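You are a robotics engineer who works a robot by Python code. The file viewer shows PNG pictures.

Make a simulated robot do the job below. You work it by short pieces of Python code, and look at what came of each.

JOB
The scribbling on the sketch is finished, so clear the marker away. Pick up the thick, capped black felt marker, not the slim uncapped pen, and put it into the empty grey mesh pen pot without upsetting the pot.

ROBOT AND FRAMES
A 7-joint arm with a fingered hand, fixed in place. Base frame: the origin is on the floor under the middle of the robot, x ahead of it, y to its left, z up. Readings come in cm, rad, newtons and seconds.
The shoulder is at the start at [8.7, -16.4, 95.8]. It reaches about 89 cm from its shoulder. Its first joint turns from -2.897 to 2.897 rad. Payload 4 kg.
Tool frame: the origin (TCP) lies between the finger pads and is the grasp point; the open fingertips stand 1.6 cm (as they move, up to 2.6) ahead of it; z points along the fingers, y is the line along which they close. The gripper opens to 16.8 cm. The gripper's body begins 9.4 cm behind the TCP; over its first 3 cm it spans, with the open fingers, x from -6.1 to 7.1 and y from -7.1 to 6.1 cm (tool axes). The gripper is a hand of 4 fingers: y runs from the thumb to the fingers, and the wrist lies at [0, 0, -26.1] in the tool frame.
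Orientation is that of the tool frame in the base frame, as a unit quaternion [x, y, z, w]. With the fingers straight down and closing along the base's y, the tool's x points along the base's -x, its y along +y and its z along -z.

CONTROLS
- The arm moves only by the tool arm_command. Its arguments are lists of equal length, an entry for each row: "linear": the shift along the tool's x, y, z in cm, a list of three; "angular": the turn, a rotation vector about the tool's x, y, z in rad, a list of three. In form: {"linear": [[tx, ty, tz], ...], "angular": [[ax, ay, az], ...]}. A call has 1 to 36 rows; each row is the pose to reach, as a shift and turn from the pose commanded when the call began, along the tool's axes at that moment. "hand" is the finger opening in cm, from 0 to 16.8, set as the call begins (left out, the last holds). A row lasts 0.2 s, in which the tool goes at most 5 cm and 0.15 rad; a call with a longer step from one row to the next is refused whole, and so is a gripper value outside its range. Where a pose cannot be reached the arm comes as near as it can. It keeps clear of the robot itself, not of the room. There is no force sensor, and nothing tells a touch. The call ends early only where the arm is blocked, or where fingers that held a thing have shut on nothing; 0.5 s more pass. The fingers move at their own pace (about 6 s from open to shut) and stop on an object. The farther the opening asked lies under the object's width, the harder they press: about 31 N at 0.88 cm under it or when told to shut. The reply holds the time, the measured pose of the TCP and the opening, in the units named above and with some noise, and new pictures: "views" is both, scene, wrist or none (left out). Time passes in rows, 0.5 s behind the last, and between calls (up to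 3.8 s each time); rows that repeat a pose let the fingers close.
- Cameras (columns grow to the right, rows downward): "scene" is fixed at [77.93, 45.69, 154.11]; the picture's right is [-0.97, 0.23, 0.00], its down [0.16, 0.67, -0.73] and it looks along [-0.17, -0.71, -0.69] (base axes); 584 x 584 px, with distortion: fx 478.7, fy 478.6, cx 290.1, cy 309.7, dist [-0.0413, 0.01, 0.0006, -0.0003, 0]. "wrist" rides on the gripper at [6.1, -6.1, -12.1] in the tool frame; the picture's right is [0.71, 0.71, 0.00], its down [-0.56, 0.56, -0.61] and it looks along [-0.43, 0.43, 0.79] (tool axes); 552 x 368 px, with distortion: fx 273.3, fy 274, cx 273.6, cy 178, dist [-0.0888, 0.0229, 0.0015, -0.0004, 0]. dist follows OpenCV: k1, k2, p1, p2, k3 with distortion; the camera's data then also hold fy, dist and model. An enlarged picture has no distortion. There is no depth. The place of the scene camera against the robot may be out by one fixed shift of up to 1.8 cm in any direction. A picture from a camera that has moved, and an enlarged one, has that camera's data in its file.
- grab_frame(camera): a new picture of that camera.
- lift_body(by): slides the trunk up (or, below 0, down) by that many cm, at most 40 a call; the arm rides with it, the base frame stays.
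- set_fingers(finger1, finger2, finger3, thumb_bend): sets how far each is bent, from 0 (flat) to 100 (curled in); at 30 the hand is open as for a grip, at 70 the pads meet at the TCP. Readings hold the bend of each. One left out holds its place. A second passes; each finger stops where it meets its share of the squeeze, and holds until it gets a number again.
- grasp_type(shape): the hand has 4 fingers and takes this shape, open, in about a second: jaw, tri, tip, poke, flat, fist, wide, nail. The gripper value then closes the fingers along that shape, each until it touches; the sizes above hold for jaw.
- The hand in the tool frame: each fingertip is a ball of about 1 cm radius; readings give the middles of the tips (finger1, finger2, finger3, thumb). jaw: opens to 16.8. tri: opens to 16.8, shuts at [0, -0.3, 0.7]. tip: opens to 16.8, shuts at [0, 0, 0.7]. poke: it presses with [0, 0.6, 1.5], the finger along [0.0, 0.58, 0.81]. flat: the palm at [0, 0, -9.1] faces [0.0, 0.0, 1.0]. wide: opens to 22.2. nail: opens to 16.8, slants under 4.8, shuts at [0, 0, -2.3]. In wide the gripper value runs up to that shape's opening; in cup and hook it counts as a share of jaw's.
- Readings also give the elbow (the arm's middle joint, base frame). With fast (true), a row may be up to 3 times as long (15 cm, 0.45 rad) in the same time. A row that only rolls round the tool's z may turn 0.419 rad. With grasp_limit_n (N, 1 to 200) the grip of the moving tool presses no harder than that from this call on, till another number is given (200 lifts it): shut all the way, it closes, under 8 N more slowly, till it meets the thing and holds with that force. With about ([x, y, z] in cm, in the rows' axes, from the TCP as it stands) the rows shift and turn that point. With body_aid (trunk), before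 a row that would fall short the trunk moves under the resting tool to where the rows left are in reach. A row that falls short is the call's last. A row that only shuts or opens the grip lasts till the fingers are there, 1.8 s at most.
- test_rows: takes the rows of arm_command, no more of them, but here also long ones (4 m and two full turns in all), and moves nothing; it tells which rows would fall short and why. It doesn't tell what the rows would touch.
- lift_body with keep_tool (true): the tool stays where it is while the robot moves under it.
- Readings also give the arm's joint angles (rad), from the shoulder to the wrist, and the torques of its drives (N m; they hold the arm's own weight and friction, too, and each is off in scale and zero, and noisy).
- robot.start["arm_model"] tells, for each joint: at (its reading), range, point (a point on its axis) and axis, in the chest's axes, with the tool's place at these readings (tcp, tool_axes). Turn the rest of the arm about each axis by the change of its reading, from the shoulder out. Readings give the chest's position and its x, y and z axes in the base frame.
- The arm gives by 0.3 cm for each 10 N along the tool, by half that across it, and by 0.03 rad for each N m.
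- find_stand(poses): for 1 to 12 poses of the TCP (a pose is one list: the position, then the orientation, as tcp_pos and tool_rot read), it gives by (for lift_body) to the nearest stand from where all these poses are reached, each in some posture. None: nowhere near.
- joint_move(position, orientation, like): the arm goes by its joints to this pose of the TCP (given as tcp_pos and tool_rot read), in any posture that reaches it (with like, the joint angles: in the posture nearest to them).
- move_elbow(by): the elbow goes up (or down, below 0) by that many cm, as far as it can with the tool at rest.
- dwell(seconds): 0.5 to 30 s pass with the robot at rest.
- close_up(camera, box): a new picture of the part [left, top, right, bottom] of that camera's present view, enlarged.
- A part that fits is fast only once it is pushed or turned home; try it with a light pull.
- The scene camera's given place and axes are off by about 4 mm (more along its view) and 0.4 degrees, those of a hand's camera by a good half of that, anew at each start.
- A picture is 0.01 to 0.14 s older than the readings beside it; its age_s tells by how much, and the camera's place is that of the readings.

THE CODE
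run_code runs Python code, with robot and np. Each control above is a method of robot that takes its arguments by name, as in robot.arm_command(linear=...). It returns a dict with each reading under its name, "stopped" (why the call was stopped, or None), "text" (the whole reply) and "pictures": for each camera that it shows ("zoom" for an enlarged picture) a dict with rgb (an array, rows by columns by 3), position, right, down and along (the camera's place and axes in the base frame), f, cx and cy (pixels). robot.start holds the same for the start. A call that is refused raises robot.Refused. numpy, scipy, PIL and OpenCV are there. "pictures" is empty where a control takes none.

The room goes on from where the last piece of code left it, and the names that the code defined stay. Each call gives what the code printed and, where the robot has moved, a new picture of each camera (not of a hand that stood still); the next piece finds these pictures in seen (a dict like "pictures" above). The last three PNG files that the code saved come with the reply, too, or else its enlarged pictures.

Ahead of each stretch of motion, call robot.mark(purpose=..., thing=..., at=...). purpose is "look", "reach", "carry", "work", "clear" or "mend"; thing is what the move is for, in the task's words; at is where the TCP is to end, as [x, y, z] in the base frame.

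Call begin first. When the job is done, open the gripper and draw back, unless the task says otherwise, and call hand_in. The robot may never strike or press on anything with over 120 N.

Request:
begin()

```text
The code runs in /workdir/runs/start0.
time: 0.0
tcp_pos: [29.21, -41.31, 107.48]
tool_rot: [0.0, 1.0, 0.0, 0.0]
gripper_width: 16.79
shape: jaw
bend: [30.0, 30.0, 30.0, 30.0]
fingertips: [[9.35, 0.01, 0.68], [0.02, 9.34, 0.72], [-9.31, 0.03, 0.66], [0.0, -9.33, 0.71]]
joint angles: [1.408, -0.435, 0.021, 1.55, -0.417, 1.571, -2.128]
joint torques: [0.43, -0.28, -9.69, -6.74, -0.01, -0.07, 0.04]
elbow: [11.15, -19.65, 130.23]
trunk travel left (down, up): [-52.2, 6.8]
chest position: [-0.02, -0.0, 103.83]
chest axes: [[1.0, -0.0002, 0.0], [0.0002, 1.0, 0.0001], [0.0, -0.0001, 1.0]]
at 0 s; pictures: scene, wrist
```

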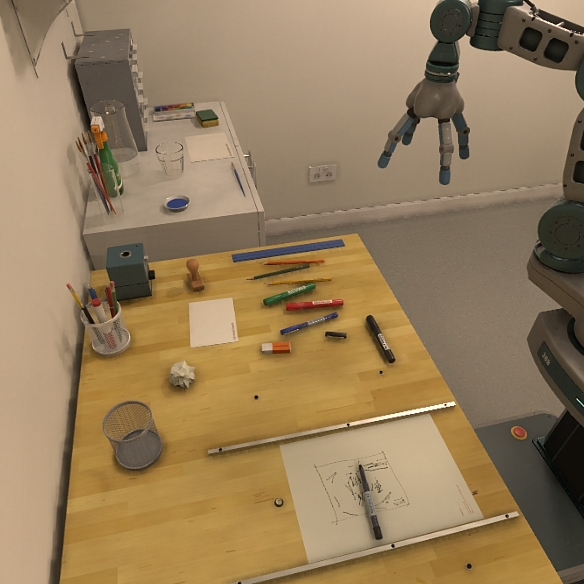

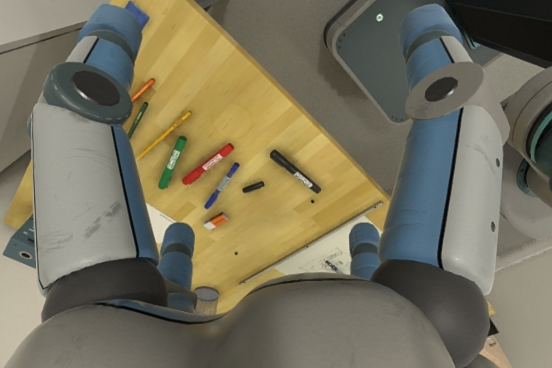

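```python
import numpy as np, cv2
from PIL import Image
print(robot.start.keys())
print(robot.start['arm_model'])
S=robot.start['pictures']
for k,v in S.items():
    print(k,{a:b for a,b in v.items() if a!='rgb'})
z1=robot.close_up(camera='scene',box=[330,290,430,390])
z2=robot.close_up(camera='scene',box=[80,385,180,485])
z3=robot.close_up(camera='wrist',box=[235,130,355,210])
for i,z in enumerate([z1,z2,z3]):
    print(z['text'])
    p=z['pictures']['zoom']; print({a:b for a,b in p.items() if a!='rgb'}, p['rgb'].shape)
    Image.fromarray(p['rgb']).save(f'z{i}.png')
```

```text
dict_keys(['stopped', 'text', 'time', 'tcp_pos', 'tool_rot', 'gripper_width', 'shape', 'bend', 'fingertips', 'joint angles', 'joint torques', 'elbow', 'trunk travel left (down, up)', 'chest position', 'chest axes', 'pictures', 'arm_model'])
{'at': [1.40778, -0.43494, 0.02077, 1.55003, -0.41644, 1.57062, -2.12703], 'range': [[-2.86234, 2.86234], [-2.35619, 2.35619], [-1.46608, 2.05949], [0.03491, 2.56563], [-1.46608, 1.46608], [-2.00713, 2.00713], [-3.00197, 3.00197]], 'point': [[6.0, 0.01, -15.97], [8.7, -16.37, -7.97], [8.7, -16.37, 0.01], [11.03, -19.79, 26.15], [22.93, -37.27, 29.75], [29.29, -41.23, 29.75], [29.29, -41.23, 22.75]], 'axis': [[0.0, -0.0001, -1.0], [0.0, -0.0001, -1.0], [0.8265, 0.5629, -0.0001], [0.8265, 0.5629, -0.0001], [-0.0001, 0.0, -1.0], [0.5282, 0.8492, -0.0001], [0.0, -0.0001, -1.0]], 'slides': [False, False, False, False, False, False, False], 'tcp': [29.29, -41.23, 3.67], 'tool_axes': [[-1.0, 0.0002, 0.0], [0.0002, 1.0, -0.0001], [0.0, -0.0001, -1.0]]}
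scene {'position': array([ 77.93,  45.69, 154.11]), 'right': array([-0.9727,  0.2321,  0.    ]), 'down': array([ 0.1595,  0.6684, -0.7265]), 'along': array([-0.1686, -0.7066, -0.6872]), 'f': 478.7, 'cx': 290.1, 'cy': 309.7, 'fy': 478.6, 'dist': array([-0.0413,  0.01  ,  0.0006, -0.0003,  0.    ]), 'model': 'radial', 'age_s': 0.014}
wrist {'position': array([ 23.18, -47.26, 119.71]), 'right': array([-0.7064,  0.7078, -0.0013]), 'down': array([0.5573, 0.5573, 0.6155]), 'along': array([ 0.4363,  0.4341, -0.7881]), 'f': 273.3, 'cx': 273.6, 'cy': 178.0, 'fy': 274.0, 'dist': array([-0.0888,  0.0229,  0.0015, -0.0004,  0.    ]), 'model': 'radial', 'age_s': 0.031}
5.80 times; it has an f, cx and cy of its own
{'position': array([ 77.93,  45.69, 154.11]), 'right': array([-0.9727,  0.2321,  0.    ]), 'down': array([ 0.1595,  0.6684, -0.7265]), 'along': array([-0.1686, -0.7066, -0.6872]), 'f': 2776.2, 'cx': -231.5, 'cy': 115.3, 'age_s': 0.014} (584, 584, 3)
5.71 times; it has an f, cx and cy of its own
{'position': array([ 77.93,  45.69, 154.11]), 'right': array([-0.9727,  0.2321,  0.    ]), 'down': array([ 0.1595,  0.6684, -0.7265]), 'along': array([-0.1686, -0.7066, -0.6872]), 'f': 2733.3, 'cx': 1214.0, 'cy': -430.1, 'age_s': 0.014} (584, 584, 3)
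4.56 times; it has an f, cx and cy of its own
{'position': array([ 23.18, -47.26, 119.71]), 'right': array([-0.7064,  0.7078, -0.0013]), 'down': array([0.5573, 0.5573, 0.6155]), 'along': array([ 0.4363,  0.4341, -0.7881]), 'f': 1245.0, 'cx': 176.7, 'cy': 223.2, 'age_s': 0.031} (372, 552, 3)
at 0 s; pictures: z0.png, z1.png, z2.png
```

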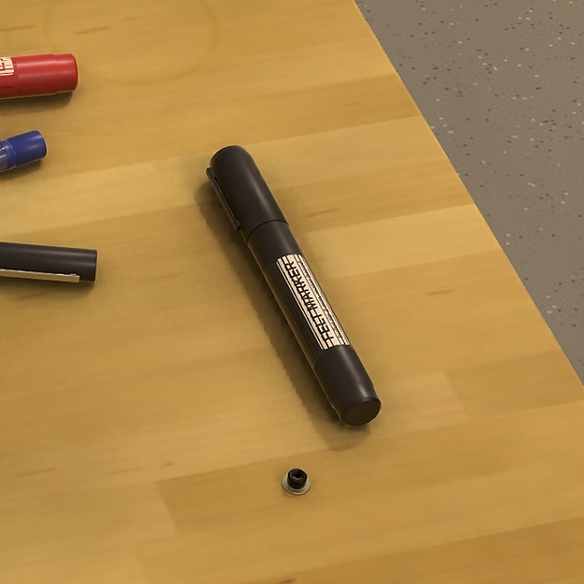

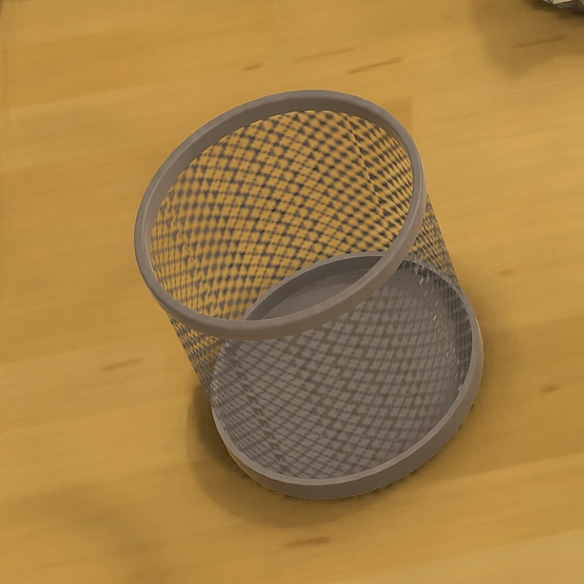

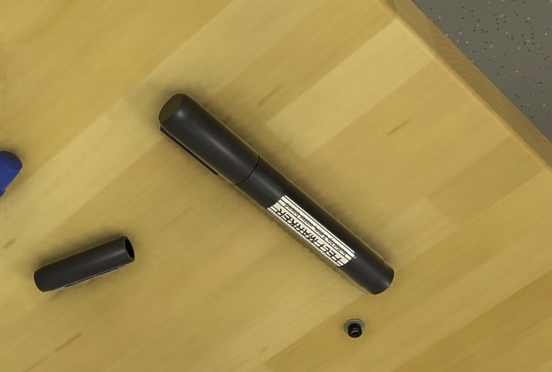

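```python
from scipy.spatial.transform import Rotation as R
from scipy.optimize import least_squares
def ray(p,uv):
    uv=np.array(uv,float)
    if 'dist' in p and p.get('dist') is not None:
        K=np.array([[p['f'],0,p['cx']],[0,p.get('fy',p['f']),p['cy']],[0,0,1]])
        x,y=cv2.undistortPoints(uv.reshape(1,1,2),K,np.array(p['dist']))[0,0]
    else:
        x=(uv[0]-p['cx'])/p['f'];y=(uv[1]-p['cy'])/p['f']
    d=np.array(p['along'])+x*np.array(p['right'])+y*np.array(p['down'])
    return np.array(p['position'],float),d/np.linalg.norm(d)
def proj(p,X,off=np.zeros(3)):
    X=np.atleast_2d(X)-np.array(p['position'])-off
    c=np.stack([X@p['right'],X@p['down'],X@p['along']],1)
    K=np.array([[p['f'],0,p['cx']],[0,p.get('fy',p['f']),p['cy']],[0,0,1]])
    d=np.array(p['dist']) if p.get('dist') is not None else np.zeros(5)
    return cv2.projectPoints(c,np.zeros(3),np.zeros(3),K,d)[0][:,0]
def tri(rs):
    A=np.zeros((3,3));b=np.zeros(3)
    for o,d in rs:
        M=np.eye(3)-np.outer(d,d);A+=M;b+=M@o
    X=np.linalg.solve(A,b)
    return X,[np.linalg.norm(np.cross(X-o,d)) for o,d in rs]
def onz(r,z):
    o,d=r;return o+d*(z-o[2])/d[2]
P1,P2,P3=[z['pictures']['zoom'] for z in (z1,z2,z3)]
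for n,a,b in [('screw',(296,483),(354,327)),('capend',(228,160),(173,108)),('tail',(361,411),(384,283)),('capL',(97,265),(130,249))]:
    print(n,tri([ray(P1,a),ray(P3,b)]))
z4=robot.close_up(camera='scene',box=[370,90,480,200])
z5=robot.close_up(camera='wrist',box=[165,268,255,328])
z6=robot.close_up(camera='scene',box=[400,370,500,470])
for i,z in enumerate([z4,z5,z6]):
    p=z['pictures']['zoom']
    Image.fromarray(p['rgb']).save(f'z{i}.png')
P4,P5,P6=[z['pictures']['zoom'] for z in (z4,z5,z6)]
st=robot.start
tips=np.array(st['tcp_pos'])+R.from_quat(st['tool_rot']).apply(st['fingertips'])
print(tips,proj(P4,tips))
```

```text
screw (array([ 45.32685923, -12.16497015,  75.71722415]), [np.float64(0.7720804643721915), np.float64(0.7720804643722047)])
capend (array([ 42.24680088, -27.56894236,  76.72271193]), [np.float64(0.6905513967739857), np.float64(0.6905513967739657)])
tail (array([ 42.16342068, -14.03798342,  76.65079401]), [np.float64(0.7276155235466788), np.float64(0.7276155235466841)])
capL (array([ 49.0185994 , -23.56326978,  76.44967127]), [np.float64(0.6818020839163504), np.float64(0.6818020839163461)])
[[ 19.86 -41.3  106.8 ]
 [ 29.19 -31.97 106.76]
 [ 38.52 -41.28 106.82]
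 [ 29.21 -50.64 106.77]] [[451.50637829 365.78657051]
 [346.38500571 499.34290383]
 [ 32.53402229 414.10467315]
 [155.32815316 294.75864564]]
at 0 s; pictures: z0.png, z1.png, z2.png
```

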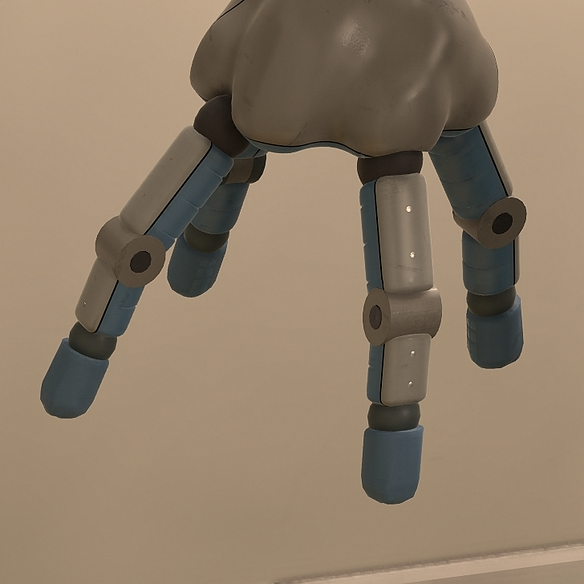

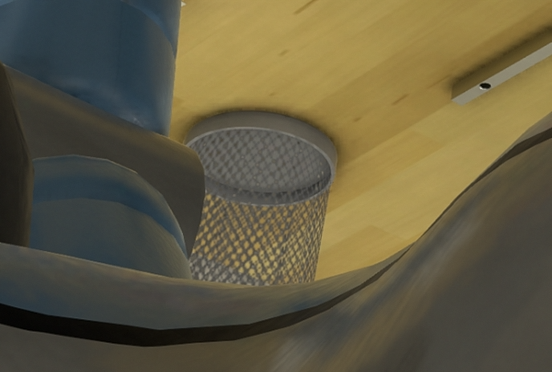

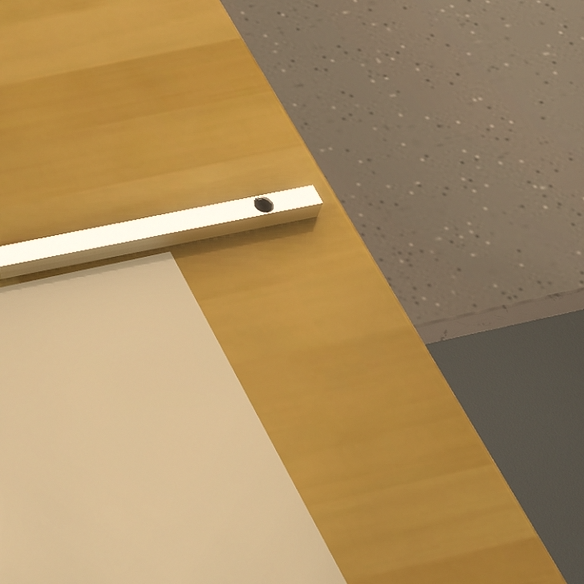

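```python
def zoom(cam,box,name=None):
    p=robot.close_up(camera=cam,box=box)['pictures']['zoom']
    if name: Image.fromarray(p['rgb']).save(name)
    return p
W1=zoom('wrist',[195,205,315,285],'z0.png')
W2=zoom('wrist',[290,180,410,260],'z1.png')
S1=zoom('scene',[195,325,365,470],'z2.png')
```

```text
at 0 s; pictures: z0.png, z1.png, z2.png
```

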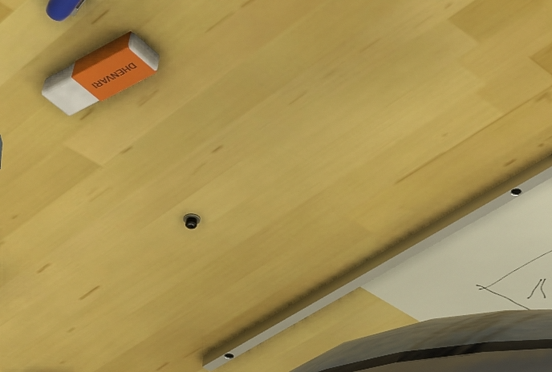

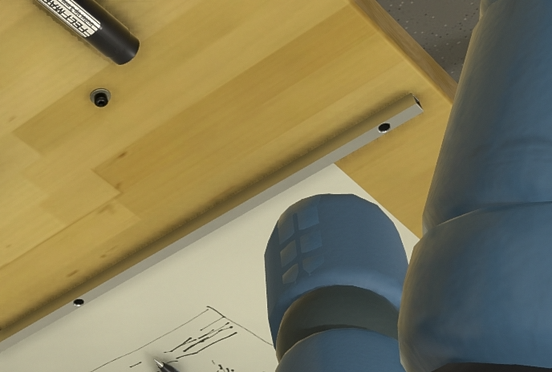

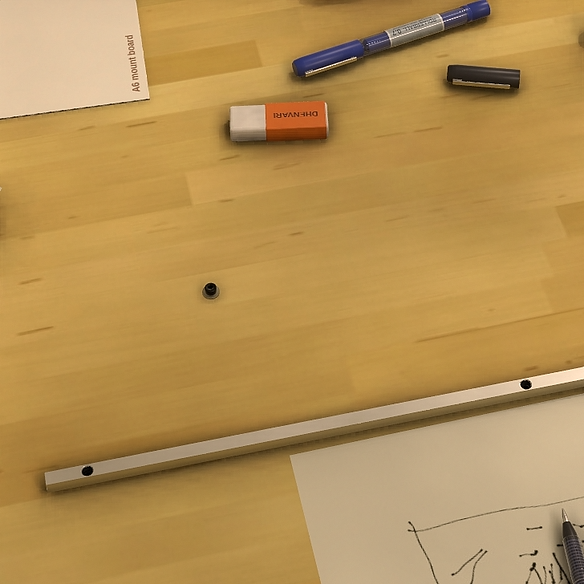

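```python
corr=[('screw1',P1,(296,483),P3,(354,326.5)),
('screw2',S1,(210.5,291.5),W1,(191,220)),
('holeL',S1,(87,471),W1,(229,356)),
('holeM',S1,(526,384.5),W1,(516,191.5)),
('holeR',P6,(263.5,204.5),W2,(384,127.5)),
('sk',S1,(414,530),W1,(485,288)),
('er1',S1,(265,103),W1,(71,77)),
]
tipobs=np.array([(496,343),(389,477),(68,391),(193,272)])
def mod(p,dt,dr):
    q=dict(p);Rr=R.from_rotvec(dr)
    q['position']=np.array(p['position'])+dt
    for k in('right','down','along'):q[k]=Rr.apply(p[k])
    return q
def res(x):
    ds,rs,dw,rw=x[:3],x[3:6],x[6:9],x[9:12]
    X=x[12:].reshape(-1,3);r=[]
    for (n,a,ua,b,ub),Xi in zip(corr,X):
        w=0.2 if n=='er1' else 1
        r+=list((proj(mod(a,ds,rs),Xi)[0]-ua)/a['f']*478/0.3*w)
        r+=list((proj(mod(b,dw,rw),Xi)[0]-ub)/b['f']*273/0.3*w)
    r+=list(((proj(mod(P4,ds,rs),tips)-tipobs)/3).ravel())
    r+=list(ds/1.1)+list(rs/0.005)+list(dw/0.2)+list(rw/0.004)
    r+=[(X[0,2]-X[1,2])/0.05,(X[2,2]-X[3,2])/0.05,(X[2,2]-X[4,2])/0.05,(X[0,2]-0.08-X[5,2])/0.08]
    return r
X0=np.array([tri([ray(a,ua),ray(b,ub)])[0] for n,a,ua,b,ub in corr])
sol=least_squares(res,np.r_[np.zeros(12),X0.ravel()])
np.set_printoptions(precision=3,suppress=True,linewidth=150)
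print(sol.x[:12],sol.cost);print(sol.x[12:].reshape(-1,3));print(np.array(res(sol.x)))
cov=np.linalg.inv(sol.jac.T@sol.jac);print(np.sqrt(np.diag(cov)))
ds,rs,dw,rw=sol.x[:3],sol.x[3:6],sol.x[6:9],sol.x[9:12]
SC=lambda p:mod(p,ds,rs)
for n,a,b in [('capend',(228,160),(173,108)),('tail',(361,411),(384,283))]:
    print(n,tri([ray(SC(P1),a),ray(mod(P3,dw,rw),b)]))
```

```text
[ 0.63  -0.725 -1.107 -0.    -0.004  0.003 -0.07   0.052 -0.029 -0.     0.001  0.001] 3.0283396921268304
[[ 46.088 -12.119  75.178]
 [ 72.414 -11.967  75.179]
 [ 80.79   -1.659  75.893]
 [ 56.802  -1.35   75.891]
 [ 37.058  -1.079  75.904]
 [ 64.885   5.146  75.138]
 [ 66.517 -24.75   76.274]]
[-0.009 -0.3    0.14   0.3   -0.239 -0.14   0.34  -0.129  0.081 -0.077 -0.045  0.325 -0.166 -0.07   0.244 -0.02  -0.162  0.175  0.093 -0.252  0.344
  0.306 -0.711 -0.268 -0.046 -0.032  0.053 -0.019 -0.612 -0.125  0.292 -0.099  0.636  0.313 -0.201  0.096  0.572 -0.659 -1.007 -0.041 -0.802  0.655
 -0.35   0.262 -0.143 -0.06   0.257  0.217 -0.011  0.028 -0.231 -0.492]
[0.463 0.582 0.455 0.004 0.004 0.003 0.171 0.19  0.172 0.003 0.002 0.003 0.192 0.261 0.271 0.299 0.297 0.273 0.354 0.341 0.278 0.24  0.311 0.278
 0.198 0.297 0.275 0.282 0.346 0.285 0.375 0.385 0.431]
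capend (array([ 43.085, -27.528,  75.931]), [np.float64(0.023792425767850664), np.float64(0.023792425767826766)])
tail (array([ 42.929, -13.988,  76.069]), [np.float64(0.05809121897769041), np.float64(0.05809121897769727)])
at 0 s; pictures: none, as the robot has not moved
```

```python
ZT=75.1
p=SC(P2)
rim_outer=[(135,240),(150,186),(200,127),(260,98),(318,90),(372,101),(410,135),(426,185),(412,243),(365,297),(310,327),(245,340),(190,327),(150,291)]
base_outer=[(232,461),(270,490),(322,500),(380,488),(430,458),(468,411),(484,362)]
def fitc(pts,z):
    Q=np.array([onz(ray(p,u),z)[:2] for u in pts])
    s=least_squares(lambda x:np.linalg.norm(Q-x[:2],axis=1)-x[2],[*Q.mean(0),4]);return s.x,np.abs(s.fun).max()
print(fitc(base_outer,ZT))
for z in (83,84,84.5,85,85.5,86):print(z,fitc(rim_outer,z))
p1=SC(P1)
for a,b in [((212,172),(250,155)),((248,240),(288,223)),((313,365),(353,346)),((340,416),(380,399))]:
    A,B=onz(ray(p1,a),76),onz(ray(p1,b),76); d=np.linalg.norm((A+B)/2-p1['position'])
    print((A+B)/2,np.linalg.norm(A-B), np.arccos(ray(p1,a)[1]@ray(p1,b)[1])*d)
s0=SC(S['scene'])
for n,u,z in [('penCapR',(346,335),75.6),('redR',(343,303),76),('blueR',(337,315),75.6),('pot2',(111,342),ZT),('paperball',(182,375),77),('tablecorner',(358,234),ZT),('edge',(548,580),ZT),('backedge',(62,580),ZT),('backedge2',(90,272),ZT),('sharp',(130,285),ZT)]:
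    print(n,onz(ray(s0,u),z))
zoom('scene',[0,0,300,300],'z0.png');zoom('scene',[0,260,300,560],'z1.png');zoom('scene',[384,0,584,200],'z2.png');
```

```text
(array([95.103, -5.359,  4.144]), np.float64(0.021824057921116413))
83 (array([95.396, -6.45 ,  4.3  ]), np.float64(0.09422716321201019))
84 (array([95.155, -5.716,  4.238]), np.float64(0.09288110897424406))
84.5 (array([95.035, -5.349,  4.208]), np.float64(0.09220808194822805))
85 (array([94.915, -4.981,  4.177]), np.float64(0.09153505466321654))
85.5 (array([94.794, -4.614,  4.146]), np.float64(0.09086202758845374))
86 (array([94.674, -4.247,  4.116]), np.float64(0.09018900051106904))
[ 43.085 -27.266  76.   ] 1.8785322879214006 1.6302868959017214
[ 42.996 -23.392  76.   ] 1.892699005667004 1.6589291056738664
[ 42.932 -16.823  76.   ] 1.8612782735462505 1.617965667429602
[ 42.917 -14.236  76.   ] 1.7657129847360462 1.5578890085006
penCapR [ 49.923 -23.764  75.6  ]
redR [ 47.507 -33.555  76.   ]
blueR [ 49.966 -30.357  75.6  ]
pot2 [101.176 -34.275  75.1  ]
paperball [ 86.173 -19.585  77.   ]
tablecorner [ 34.074 -61.149  75.1  ]
edge [35.882 31.246 75.1  ]
backedge [106.897  14.359  75.1  ]
backedge2 [107.508 -61.251  75.1  ]
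sharp [ 97.193 -53.375  75.1  ]
at 0 s; pictures: z0.png, z1.png, z2.png
```

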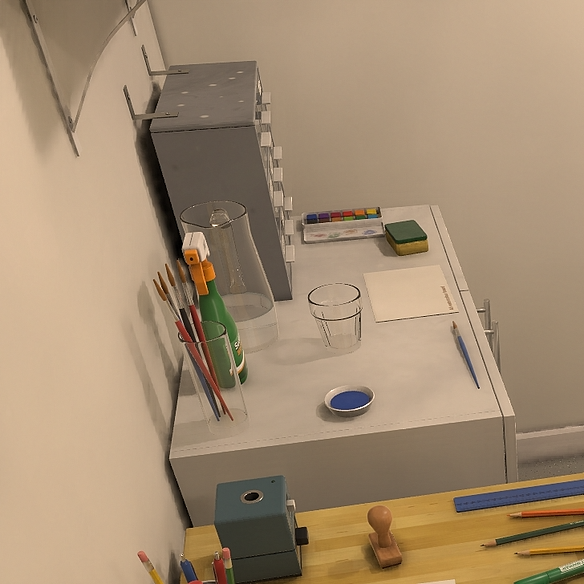

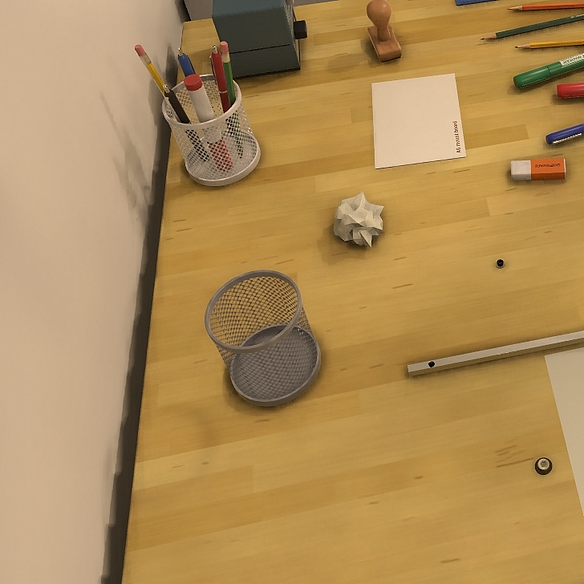

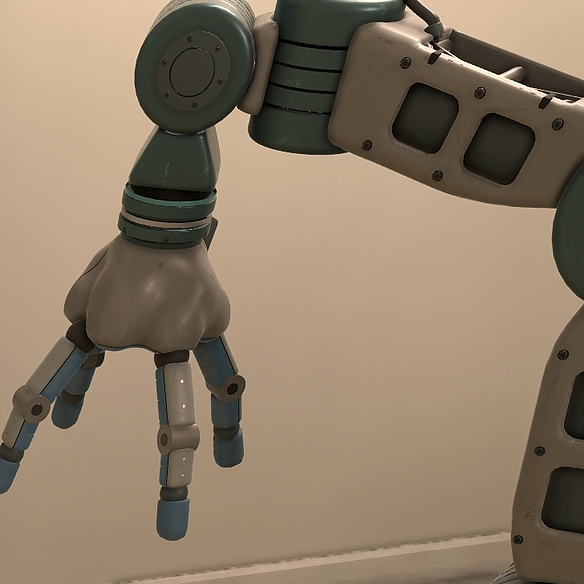

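```python
from scipy.spatial.transform import Slerp
def cyl_overlay(p,A,B,r,img=None,col=(0,255,0)):
    img=(p['rgb'] if img is None else img).copy()
    a=(B-A)/np.linalg.norm(B-A);u=np.cross(a,[0.1,0.02,1]);u/=np.linalg.norm(u);v=np.cross(a,u)
    t=np.linspace(0,2*np.pi,60)
    ring=np.outer(np.cos(t),u)*r+np.outer(np.sin(t),v)*r
    pts=proj(p,np.r_[A+ring,B+ring])
    h=cv2.convexHull((pts*16).astype(np.int32))
    cv2.polylines(img,[h],True,col,1,cv2.LINE_AA,4)
    return img
A=np.array([43.09,-27.6,75.97]);B=np.array([42.92,-13.95,75.97])
Image.fromarray(cyl_overlay(SC(P1),A,B,0.85)).resize((1000,1000)).save('z0.png')
Image.fromarray(cyl_overlay(mod(P3,dw,rw),A,B,0.85)).resize((1104,744)).save('z1.png')

cmdP=np.array([29.27,-41.26,107.49]);cmdR=R.from_quat([0,1,0,0])
def rows(Ps,Rs,P0=None,R0=None):
    P0=cmdP if P0 is None else P0;R0=cmdR if R0 is None else R0
    return dict(linear=[R0.inv().apply(np.array(p)-P0).tolist() for p in Ps],angular=[(R0.inv()*r).as_rotvec().tolist() for r in Rs])
def ease(n):
    t=np.arange(1,n+1)/n;return 0.5-0.5*np.cos(np.pi*t)
def bez(C,s):
    C=[np.array(c,float) for c in C]
    while len(C)>1:C=[(1-s)*a+s*b for a,b in zip(C[:-1],C[1:])]
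    return C[0]
yawm=np.arctan2(-(B-A)[0],(B-A)[1])
Rg=R.from_rotvec([0,0,-np.pi/4+yawm])*cmdR
print('marker dir (cap->tail) in tool',Rg.inv().apply((B-A)/np.linalg.norm(B-A)),'cam',Rg.apply([6.1,-6.1,-12.1]))
G=np.array([42.96,-17.2,77.6]);H=G+[0,0,5.5]
th=np.radians(15)
Rp=R.from_rotvec([0,-(np.pi/2-th),0])*R.from_rotvec([0,0,-3*np.pi/4])*cmdR
print('pot: tool z',Rp.apply([0,0,1]),'up',Rp.apply([.707,.707,0]),Rp.apply([-.707,-.707,0]))
r=robot.test_rows(**rows([H,G,G+[0,0,10],[68,-11,98],[95.5,-5.35,98],[95.5,-5.35,88.5]],[Rg,Rg,Rg,Slerp([0,1],R.concatenate([Rg,Rp]))(0.6),Rp,Rp]))
print(r['text'])
print(robot.find_stand(poses=[[*G,*Rg.as_quat()],[95.5,-5.35,98,*Rp.as_quat()],[95.5,-5.35,88.5,*Rp.as_quat()]])['text'])
```

```text
marker dir (cap->tail) in tool [0.707 0.707 0.   ] cam [-8.626 -0.107 12.1  ]
pot: tool z [ 0.966  0.    -0.259] up [0.259 0.    0.966] [-0.259 -0.    -0.966]
every row is in reach
fingertips at the last pose, as now bent (base frame): [[97.9, 1.2, 94.6], [97.9, -11.9, 94.6], [94.5, -11.9, 81.9], [94.5, 1.2, 81.9]]
by: None
at 0 s; pictures: scene, wrist, z0.png, z1.png
```

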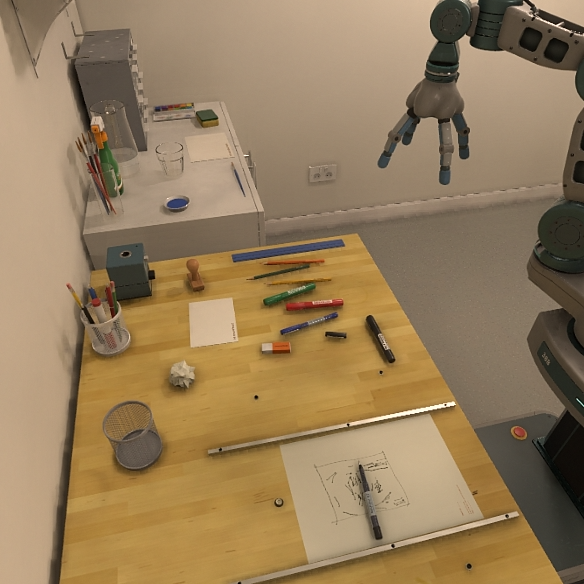

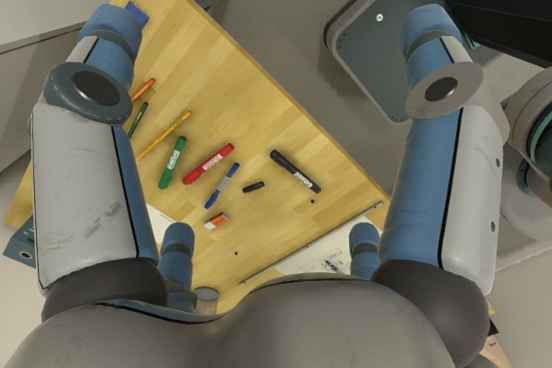

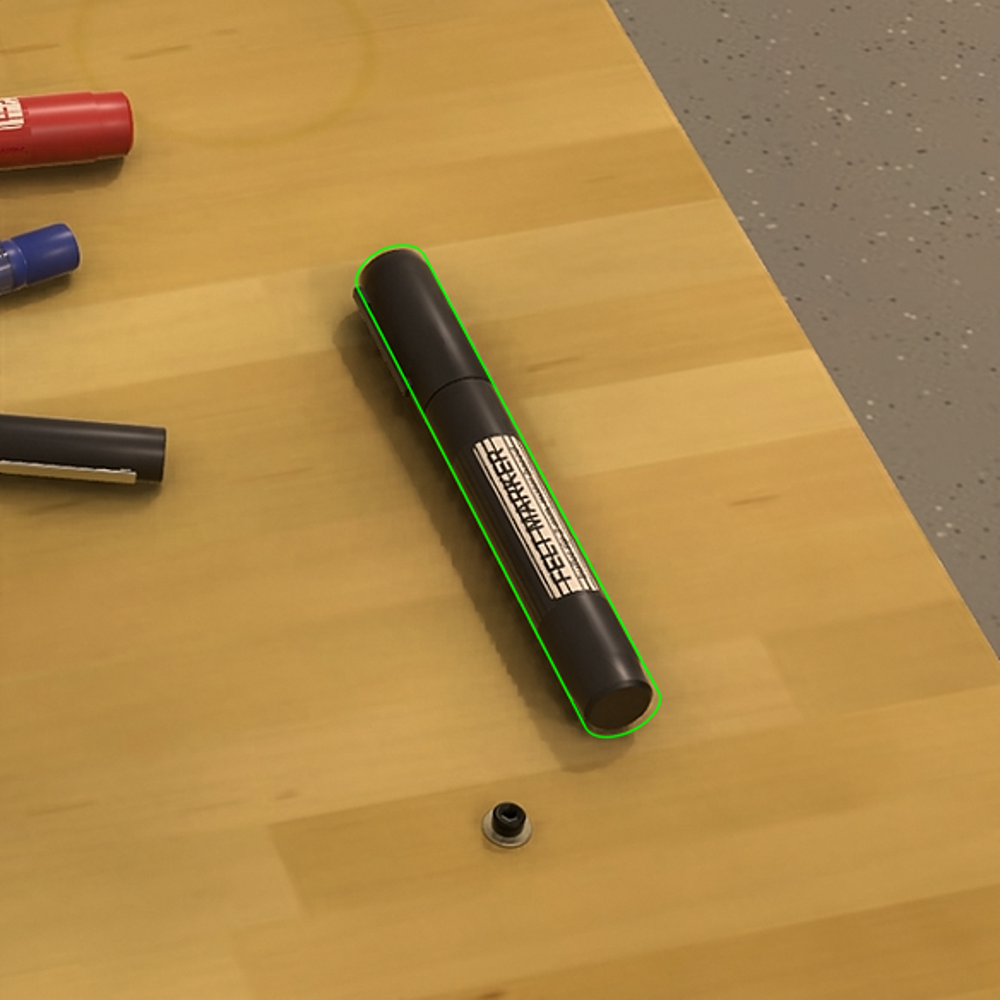

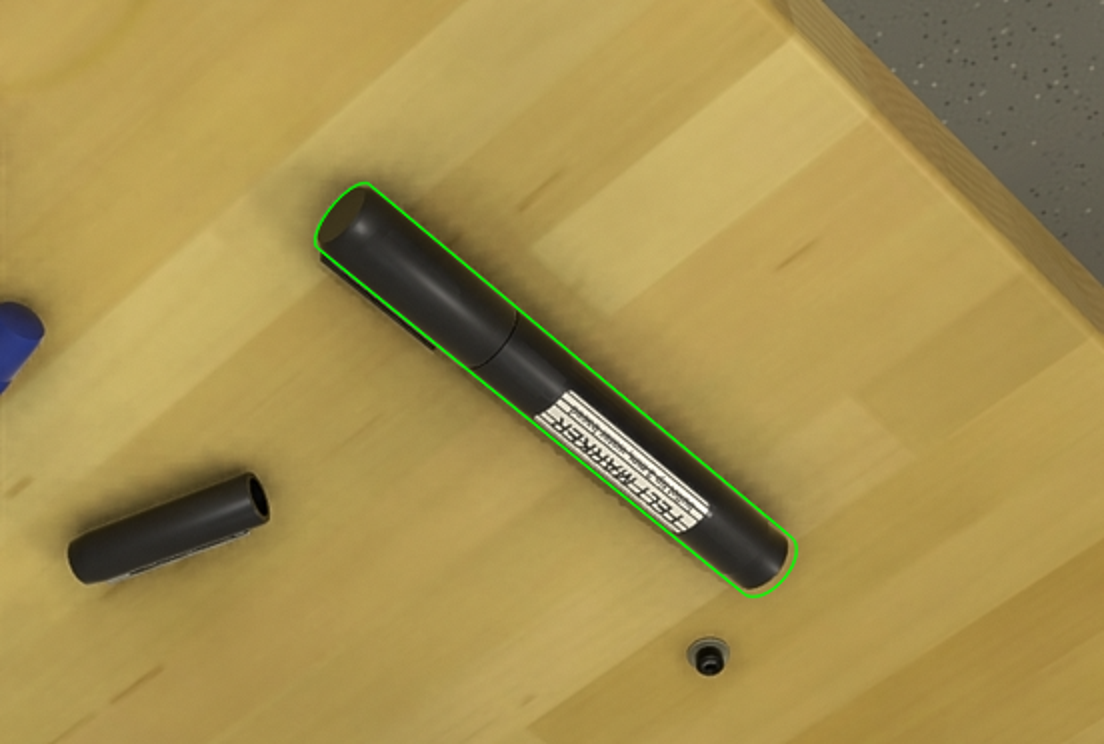

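```python
for n,P,Q in [('G',G,Rg),('H',H,Rg),('above',[95.5,-5.35,98],Rp),('in',[95.5,-5.35,88.5],Rp)]:
    print(n,robot.find_stand(poses=[[*P,*Q.as_quat()]])['text'])
mid=Slerp([0,1],R.concatenate([Rg,Rp]))(0.6)
for x in (96,97,98,99,100,102):
    r=robot.test_rows(**rows([H,G,G+[0,0,10],[68,-11,98],[x,-5.35,98],[x,-5.35,88.5]],[Rg,Rg,Rg,mid,Rp,Rp]))
    print(x,r['text'])
```

```text
G by: 0.0
H by: 0.0
above by: None
in by: None
96 every row is in reach
fingertips at the last pose, as now bent (base frame): [[98.4, 1.2, 94.6], [98.4, -11.9, 94.6], [95.0, -11.9, 81.9], [95.0, 1.2, 81.9]]
97 every row is in reach
fingertips at the last pose, as now bent (base frame): [[99.4, 1.2, 94.6], [99.4, -11.9, 94.6], [96.0, -11.9, 81.9], [96.0, 1.2, 81.9]]
98 every row is in reach
fingertips at the last pose, as now bent (base frame): [[100.4, 1.2, 94.6], [100.4, -11.9, 94.6], [97.0, -11.9, 81.9], [97.0, 1.2, 81.9]]
99 every row is in reach
fingertips at the last pose, as now bent (base frame): [[101.4, 1.2, 94.6], [101.4, -11.9, 94.6], [98.0, -11.9, 81.9], [98.0, 1.2, 81.9]]
100 every row is in reach
fingertips at the last pose, as now bent (base frame): [[102.4, 1.2, 94.6], [102.4, -11.9, 94.6], [99.0, -11.9, 81.9], [99.0, 1.2, 81.9]]
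102 every row is in reach
fingertips at the last pose, as now bent (base frame): [[104.4, 1.2, 94.6], [104.4, -11.9, 94.6], [101.0, -11.9, 81.9], [101.0, 1.2, 81.9]]
at 0 s; pictures: scene, wrist
```

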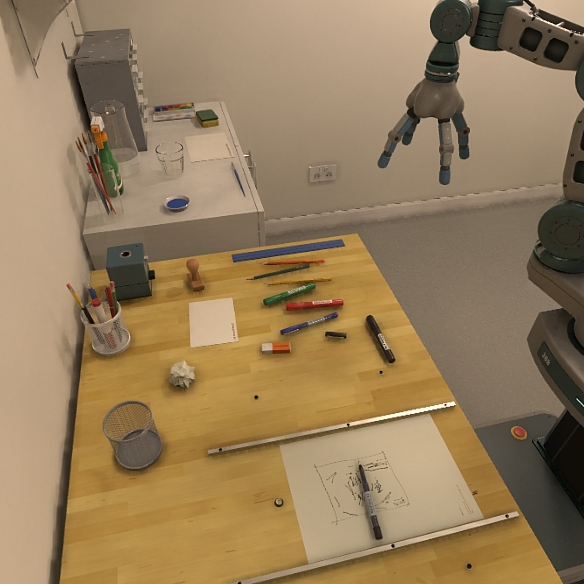

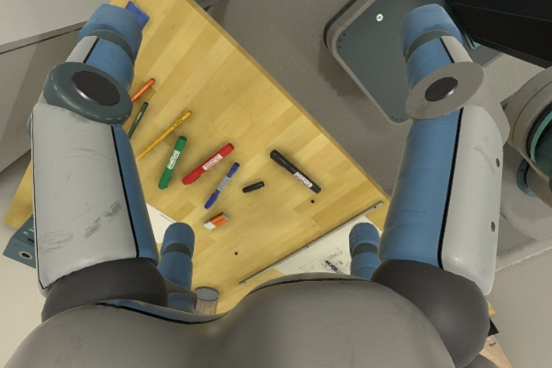

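```python
def go(Ps,Rs,**kw):
    global cmdP,cmdR,last
    last=robot.arm_command(**rows(Ps,Rs),**kw)
    cmdP=np.array(Ps[-1],float);cmdR=Rs[-1]
    print(last['text']);print('stopped',last['stopped'],'cmd',cmdP,'err',np.array(last['tcp_pos'])-cmdP,(R.from_quat(last['tool_rot'])*cmdR.inv()).as_rotvec())
    return last
def tipsB(r):return np.array(r['tcp_pos'])+R.from_quat(r['tool_rot']).apply(r['fingertips'])
H=np.array([42.96,-17.3,82.0])
s=ease(16);sl=Slerp([0,1],R.concatenate([cmdR,Rg]))
Ps=[bez([cmdP,H+[0,0,13],H],t) for t in s];Rs=[sl(min(1,t*1.1)) for t in s]
robot.mark(purpose='reach',thing='thick capped black felt marker',at=H.tolist())
rH=go(Ps,Rs,hand=5.8,views='both')
print(tipsB(rH))
```

```text
time: 3.6
tcp_pos: [42.99, -17.34, 81.94]
tool_rot: [0.379, 0.925, 0.0, 0.001]
gripper_width: 5.76
shape: jaw
bend: [56.0, 56.0, 56.0, 57.0]
fingertips: [[3.83, 0.01, 0.74], [0.03, 3.86, 0.67], [-3.92, 0.02, 0.64], [-0.05, -3.75, 0.67]]
joint angles: [1.77, -1.745, 0.534, 1.765, 0.003, 0.841, -0.82]
joint torques: [0.9, -0.56, -14.97, -5.36, -0.02, -0.1, 0.01]
elbow: [19.19, -16.7, 124.48]
joints allow a turn about the tool's z of: [3.84, -2.094]
trunk travel left (down, up): [-52.2, 6.8]
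chest position: [0.07, -0.07, 103.72]
chest axes: [[1.0, 0.0, 0.0], [0.0, 1.0, 0.0], [0.0, 0.0, 1.0]]
stopped None cmd [ 42.96 -17.3   82.  ] err [ 0.03 -0.04 -0.06] [-0.001 -0.002 -0.005]
[[ 40.269 -14.646  81.193]
 [ 45.678 -14.569  81.273]
 [ 45.798 -20.077  81.307]
 [ 40.396 -20.047  81.267]]
at 4 s; pictures: scene, wrist
```

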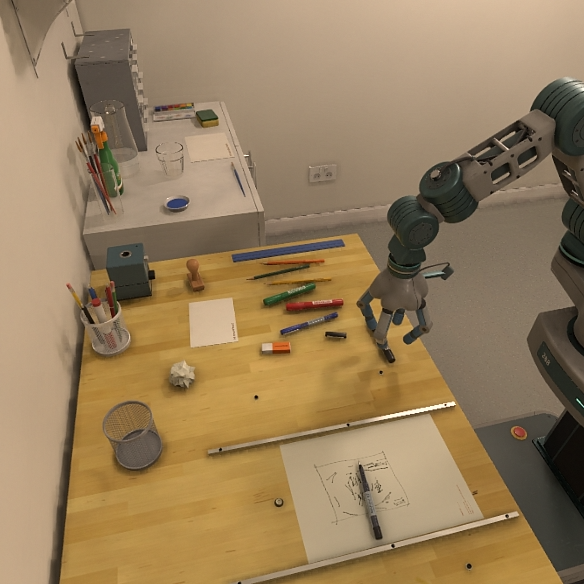

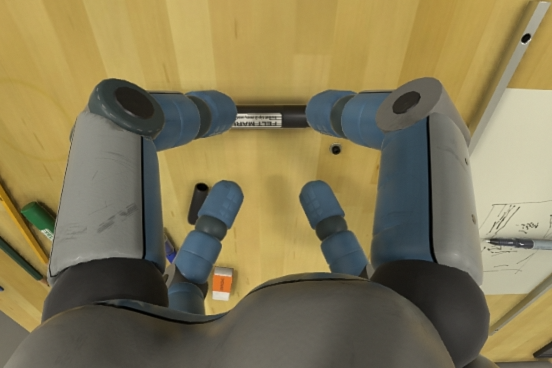

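```python
HS=zoom('scene',[345,275,450,380],'z0.png')
HW=zoom('wrist',[225,80,375,180],'z1.png')
HW2=zoom('wrist',[402,10,552,110],'z2.png')
HWfull=seen['wrist']
print(proj(SC(HS),tipsB(rH)))
print(proj(HW,sol.x[12:15]),proj(HW2,sol.x[24:27]),proj(HWfull,tipsB(rH)))
print({a:b for a,b in HW.items() if a!='rgb'})
```

```text
[[342.476 358.829]
 [205.983 383.981]
 [150.373 279.926]
 [283.305 257.927]]
[[404.218 258.357]] [[458.31  107.732]] [[324.52  114.537]
 [315.605 194.927]
 [228.115 195.983]
 [218.998 116.515]]
{'position': array([ 34.27, -17.25,  94.11]), 'right': array([-0.008,  1.   , -0.004]), 'down': array([0.786, 0.009, 0.618]), 'along': array([ 0.618,  0.002, -0.786]), 'f': 984.4, 'cx': 177.5, 'cy': 363.1, 'age_s': 0.035}
at 4 s; pictures: z0.png, z1.png, z2.png
```

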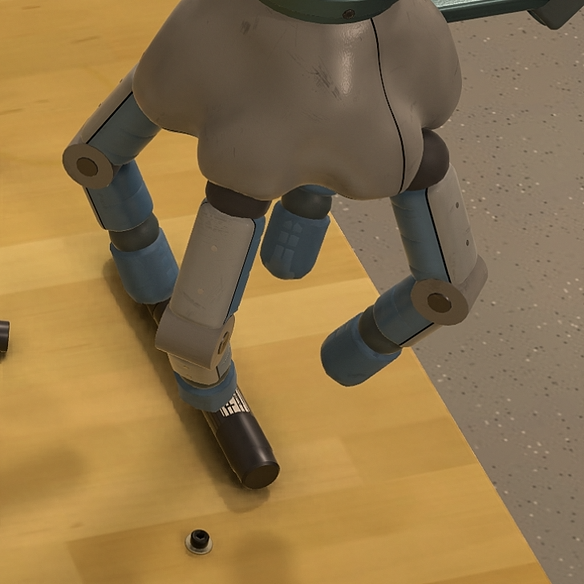

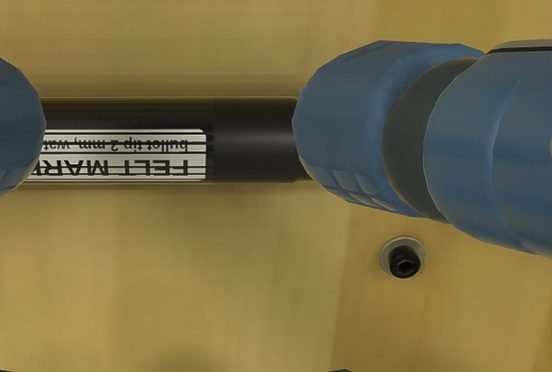

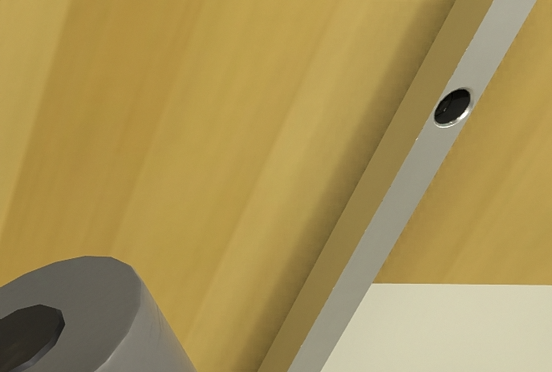

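```python
HW3=zoom('wrist',[170,80,380,220])
img=HW3['rgb'].copy()
def circ(img,p,X,r,col=(0,255,0)):
    d=X-p['position'];L=np.linalg.norm(d);d=d/L;u=np.cross(d,[0.3,0.2,1]);u/=np.linalg.norm(u);v=np.cross(d,u)
    t=np.linspace(0,2*np.pi,50);pts=proj(p,X+r*(np.outer(np.cos(t),u)+np.outer(np.sin(t),v)))
    cv2.polylines(img,[(pts*16).astype(np.int32)],True,col,1,cv2.LINE_AA,4)
for t in tipsB(rH):circ(img,HW3,t,0.95)
Image.fromarray(cyl_overlay(HW3,A,B,0.83,img)).resize((1104,744)).save('z0.png')
img=HS['rgb'].copy()
for t in tipsB(rH):circ(img,SC(HS),t,0.95)
Image.fromarray(img).resize((1000,1000)).save('z1.png')
RH=R.from_quat(rH['tool_rot']);PH=np.array(rH['tcp_pos'])
def toolray(p,uv,r):
    o,d=ray(p,uv);Q=R.from_quat(r['tool_rot']).inv();return Q.apply(o-np.array(r['tcp_pos'])),Q.apply(d)
def onplane(r,ax,v):
    o,d=r;return o+d*(v-o[ax])/d[ax]
for w in (1.0,1.2,1.4):
    print(w,'f1 knuckle',onplane(toolray(SC(HS),(440,302),rH),1,w),onplane(toolray(HWfull,(406,102),rH),1,-w),'f3',onplane(toolray(SC(HS),(87,166),rH),1,w))
    print('   start',onplane(toolray(SC(P4),(502,223),st),1,w),onplane(toolray(S['wrist'],(441,89),st),1,-w))
print('base f1',onplane(toolray(SC(HS),(420,160),rH),1,0),'f2',onplane(toolray(SC(P4),(390,165),st),0,0),'f3',onplane(toolray(SC(P4),(225,125),st),1,0))
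```

```text
1.0 f1 knuckle [ 6.852  1.    -4.753] [ 6.848 -1.    -4.42 ] f3 [-6.7    1.    -4.719]
   start [ 7.639  1.    -4.921] [ 7.484 -1.    -5.145]
1.2 f1 knuckle [ 6.886  1.2   -4.947] [ 6.824 -1.2   -4.728] f3 [-6.627  1.2   -4.913]
   start [ 7.505  1.2   -5.016] [ 7.425 -1.2   -5.431]
1.4 f1 knuckle [ 6.919  1.4   -5.141] [ 6.801 -1.4   -5.036] f3 [-6.554  1.4   -5.107]
   start [ 7.372  1.4   -5.112] [ 7.366 -1.4   -5.718]
base f1 [ 4.788  0.    -9.731] f2 [ 0.     4.593 -9.318] f3 [-4.499  0.    -9.477]
at 4 s; pictures: z0.png, z1.png
```

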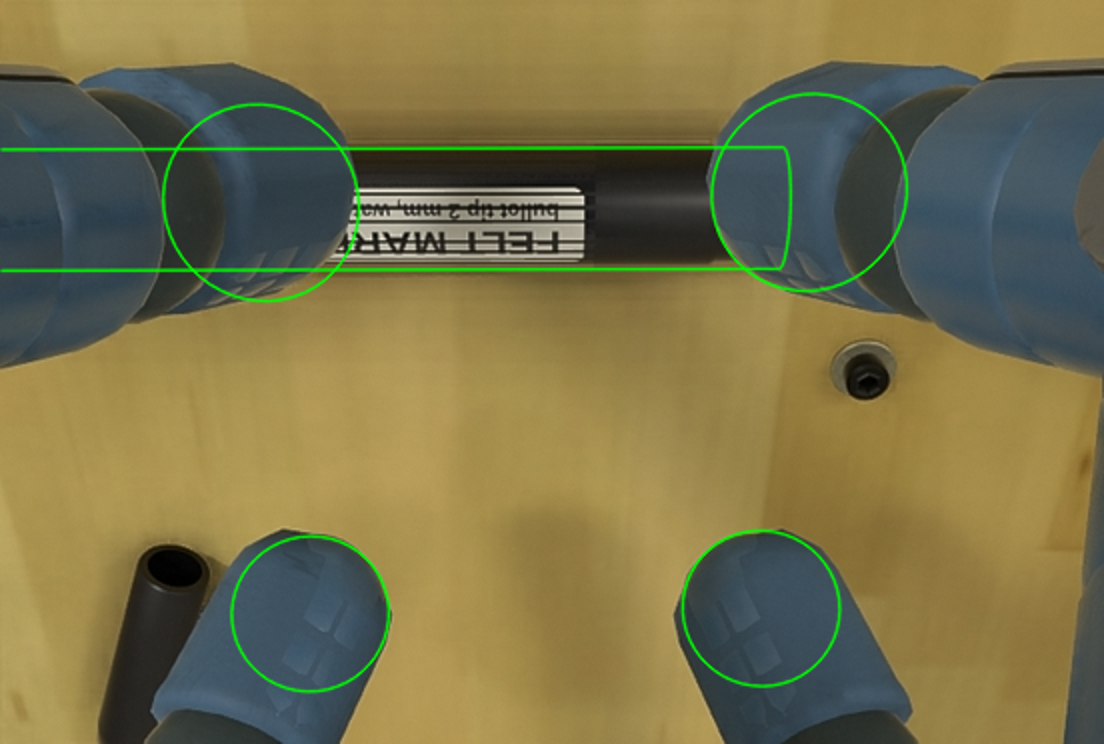

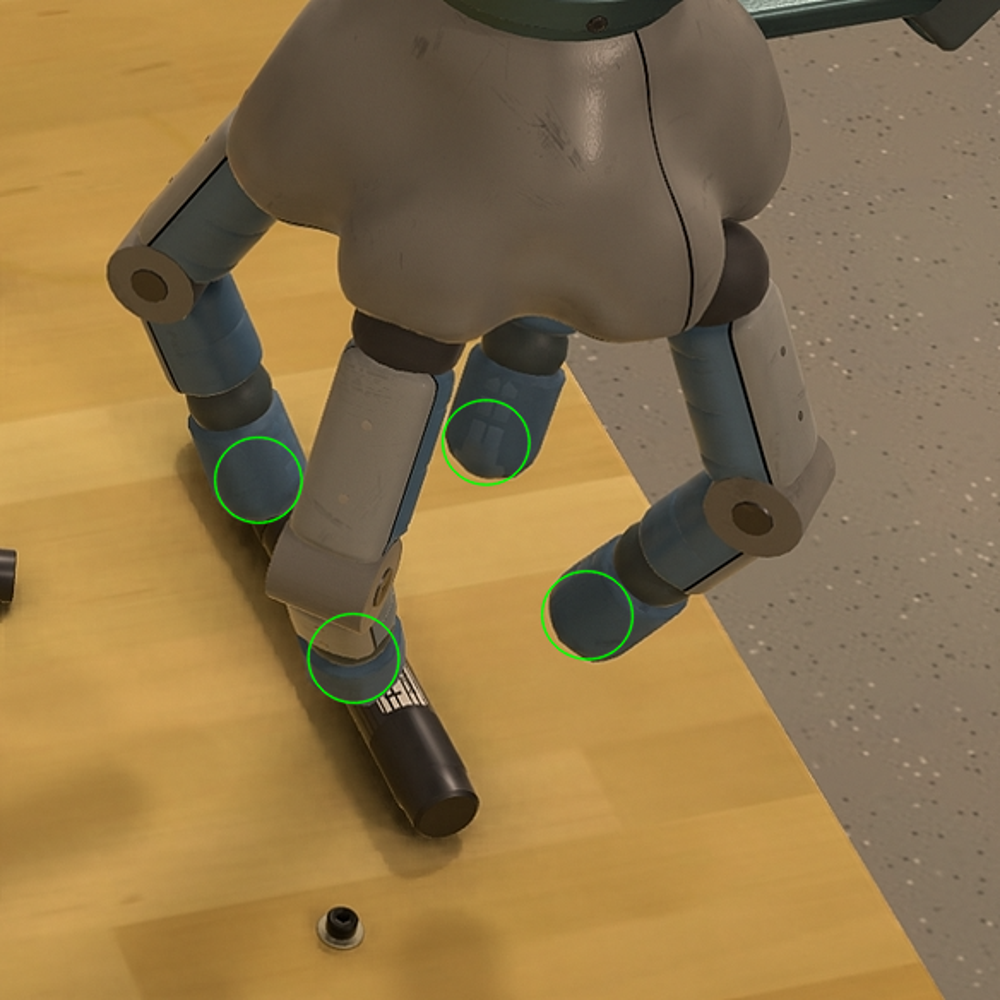

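```python
print(tri([ray(HW,(402,257.5)),ray(SC(P1),(296,483)),ray(P3,(354,326.5))]))
print(tri([ray(HW2,(454,108)),ray(SC(P6),(263.5,204.5)),ray(W2,(384,127.5))]))
print(tri([ray(HW2,(371,283)),ray(SC(P6),(171,252))]))
G=np.array([42.95,-17.15,76.88])
robot.mark(purpose='reach',thing='thick capped black felt marker',at=G.tolist())
s=ease(6)
rG=go([cmdP+(G-cmdP)*t for t in s],[Rg]*6,hand=4.6,views='both')
print(tipsB(rG))
GS=zoom('scene',[345,300,445,400],'z0.png')
GW=zoom('wrist',[170,80,380,220],'z1.png')
```

```text
(array([ 46.144, -12.144,  75.155]), [np.float64(0.05723489883245736), np.float64(0.06698091937987953), np.float64(0.10932080181364674)])
(array([37.118, -1.103, 75.923]), [np.float64(0.07377900650835069), np.float64(0.06964195046888856), np.float64(0.11433787427640323)])
(array([40.543, -0.367, 75.306]), [np.float64(0.07975101958607943), np.float64(0.0797510195860734)])
time: 5.1
tcp_pos: [42.83, -17.11, 76.73]
tool_rot: [0.379, 0.925, 0.0, 0.001]
gripper_width: 4.66
shape: jaw
bend: [59.0, 59.0, 59.0, 59.0]
fingertips: [[3.22, -0.06, 0.65], [0.0, 3.17, 0.58], [-3.24, -0.01, 0.6], [0.01, -3.3, 0.71]]
joint angles: [1.752, -1.733, 0.648, 1.794, 0.003, 0.698, -0.817]
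joint torques: [0.84, -0.74, -15.5, -4.92, 0.07, -0.11, 0.08]
elbow: [21.61, -16.78, 122.54]
joints allow a turn about the tool's z of: [3.84, -2.094]
trunk travel left (down, up): [-52.2, 6.8]
chest position: [0.07, -0.08, 103.72]
chest axes: [[1.0, 0.0, 0.0], [0.0, 1.0, 0.0001], [0.0, -0.0001, 1.0]]
stopped None cmd [ 42.95 -17.15  76.88] err [-0.12  0.04 -0.15] [-0.001 -0.002 -0.005]
[[ 40.495 -14.894  76.074]
 [ 45.055 -14.852  76.152]
 [ 45.133 -19.391  76.136]
 [ 40.509 -19.455  76.017]]
at 5 s; pictures: scene, wrist, z0.png, z1.png
```

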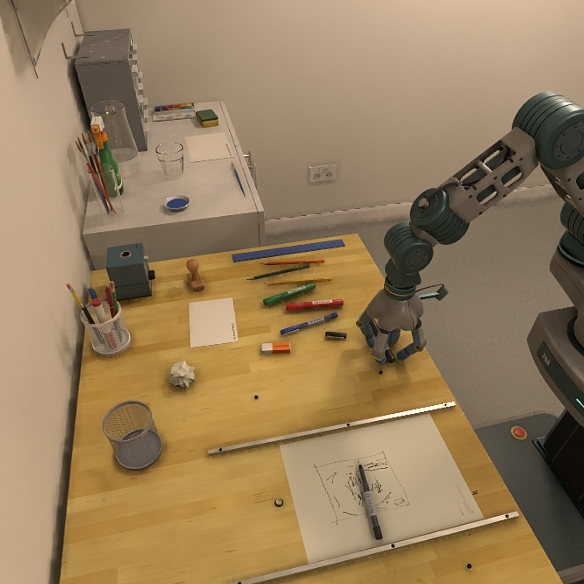

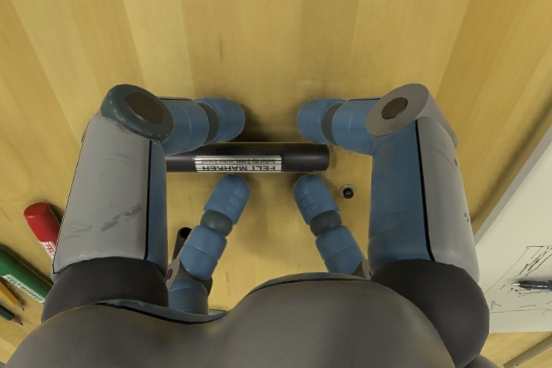

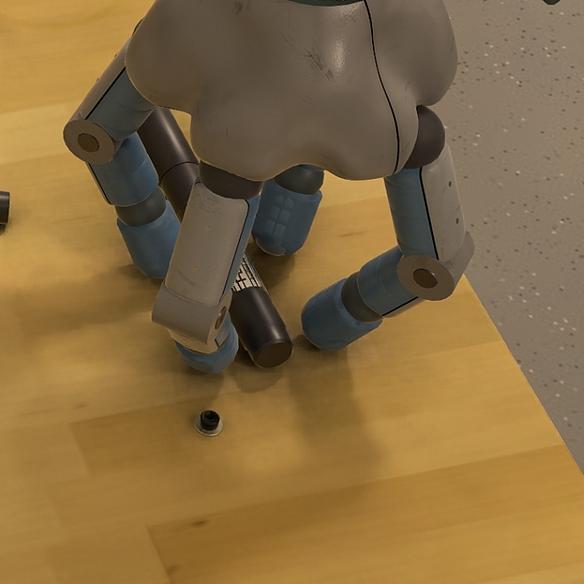

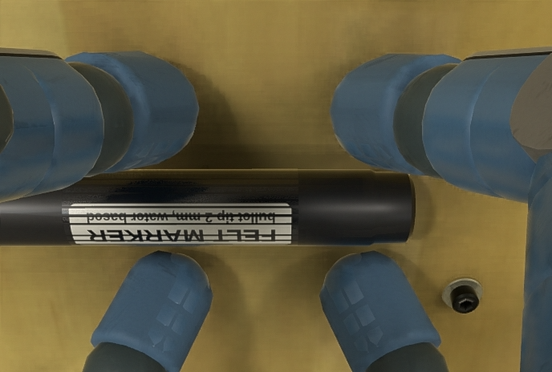

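```python
robot.mark(purpose='reach',thing='thick capped black felt marker',at=G.tolist())
rC=go([G],[Rg],hand=2.0,grasp_limit_n=14,views='both')
print(tipsB(rC))
CS=zoom('scene',[345,300,445,400],'z0.png')
CW=zoom('wrist',[170,80,380,220],'z1.png')
```

```text
time: 6.1
tcp_pos: [42.83, -17.11, 76.75]
tool_rot: [0.379, 0.925, 0.0, 0.001]
gripper_width: 2.78
shape: jaw
bend: [65.0, 65.0, 64.0, 64.0]
fingertips: [[2.11, 0.06, 0.49], [0.02, 2.12, 0.49], [-2.2, 0.02, 0.58], [-0.04, -2.1, 0.63]]
joint angles: [1.754, -1.733, 0.646, 1.794, 0.003, 0.698, -0.817]
joint torques: [0.41, -0.34, -15.17, -5.14, -0.02, -0.03, 0.05]
elbow: [21.54, -16.6, 122.66]
joints allow a turn about the tool's z of: [3.84, -2.094]
trunk travel left (down, up): [-52.2, 6.8]
chest position: [0.07, -0.08, 103.72]
chest axes: [[1.0, 0.0, 0.0], [0.0, 1.0, 0.0001], [0.0, -0.0001, 1.0]]
stopped None cmd [ 42.95 -17.15  76.88] err [-0.12  0.04 -0.13] [-0.001 -0.002 -0.005]
[[ 41.37  -15.587  76.256]
 [ 44.304 -15.586  76.262]
 [ 44.413 -18.64   76.174]
 [ 41.386 -18.635  76.118]]
at 6 s; pictures: scene, wrist, z0.png, z1.png
```

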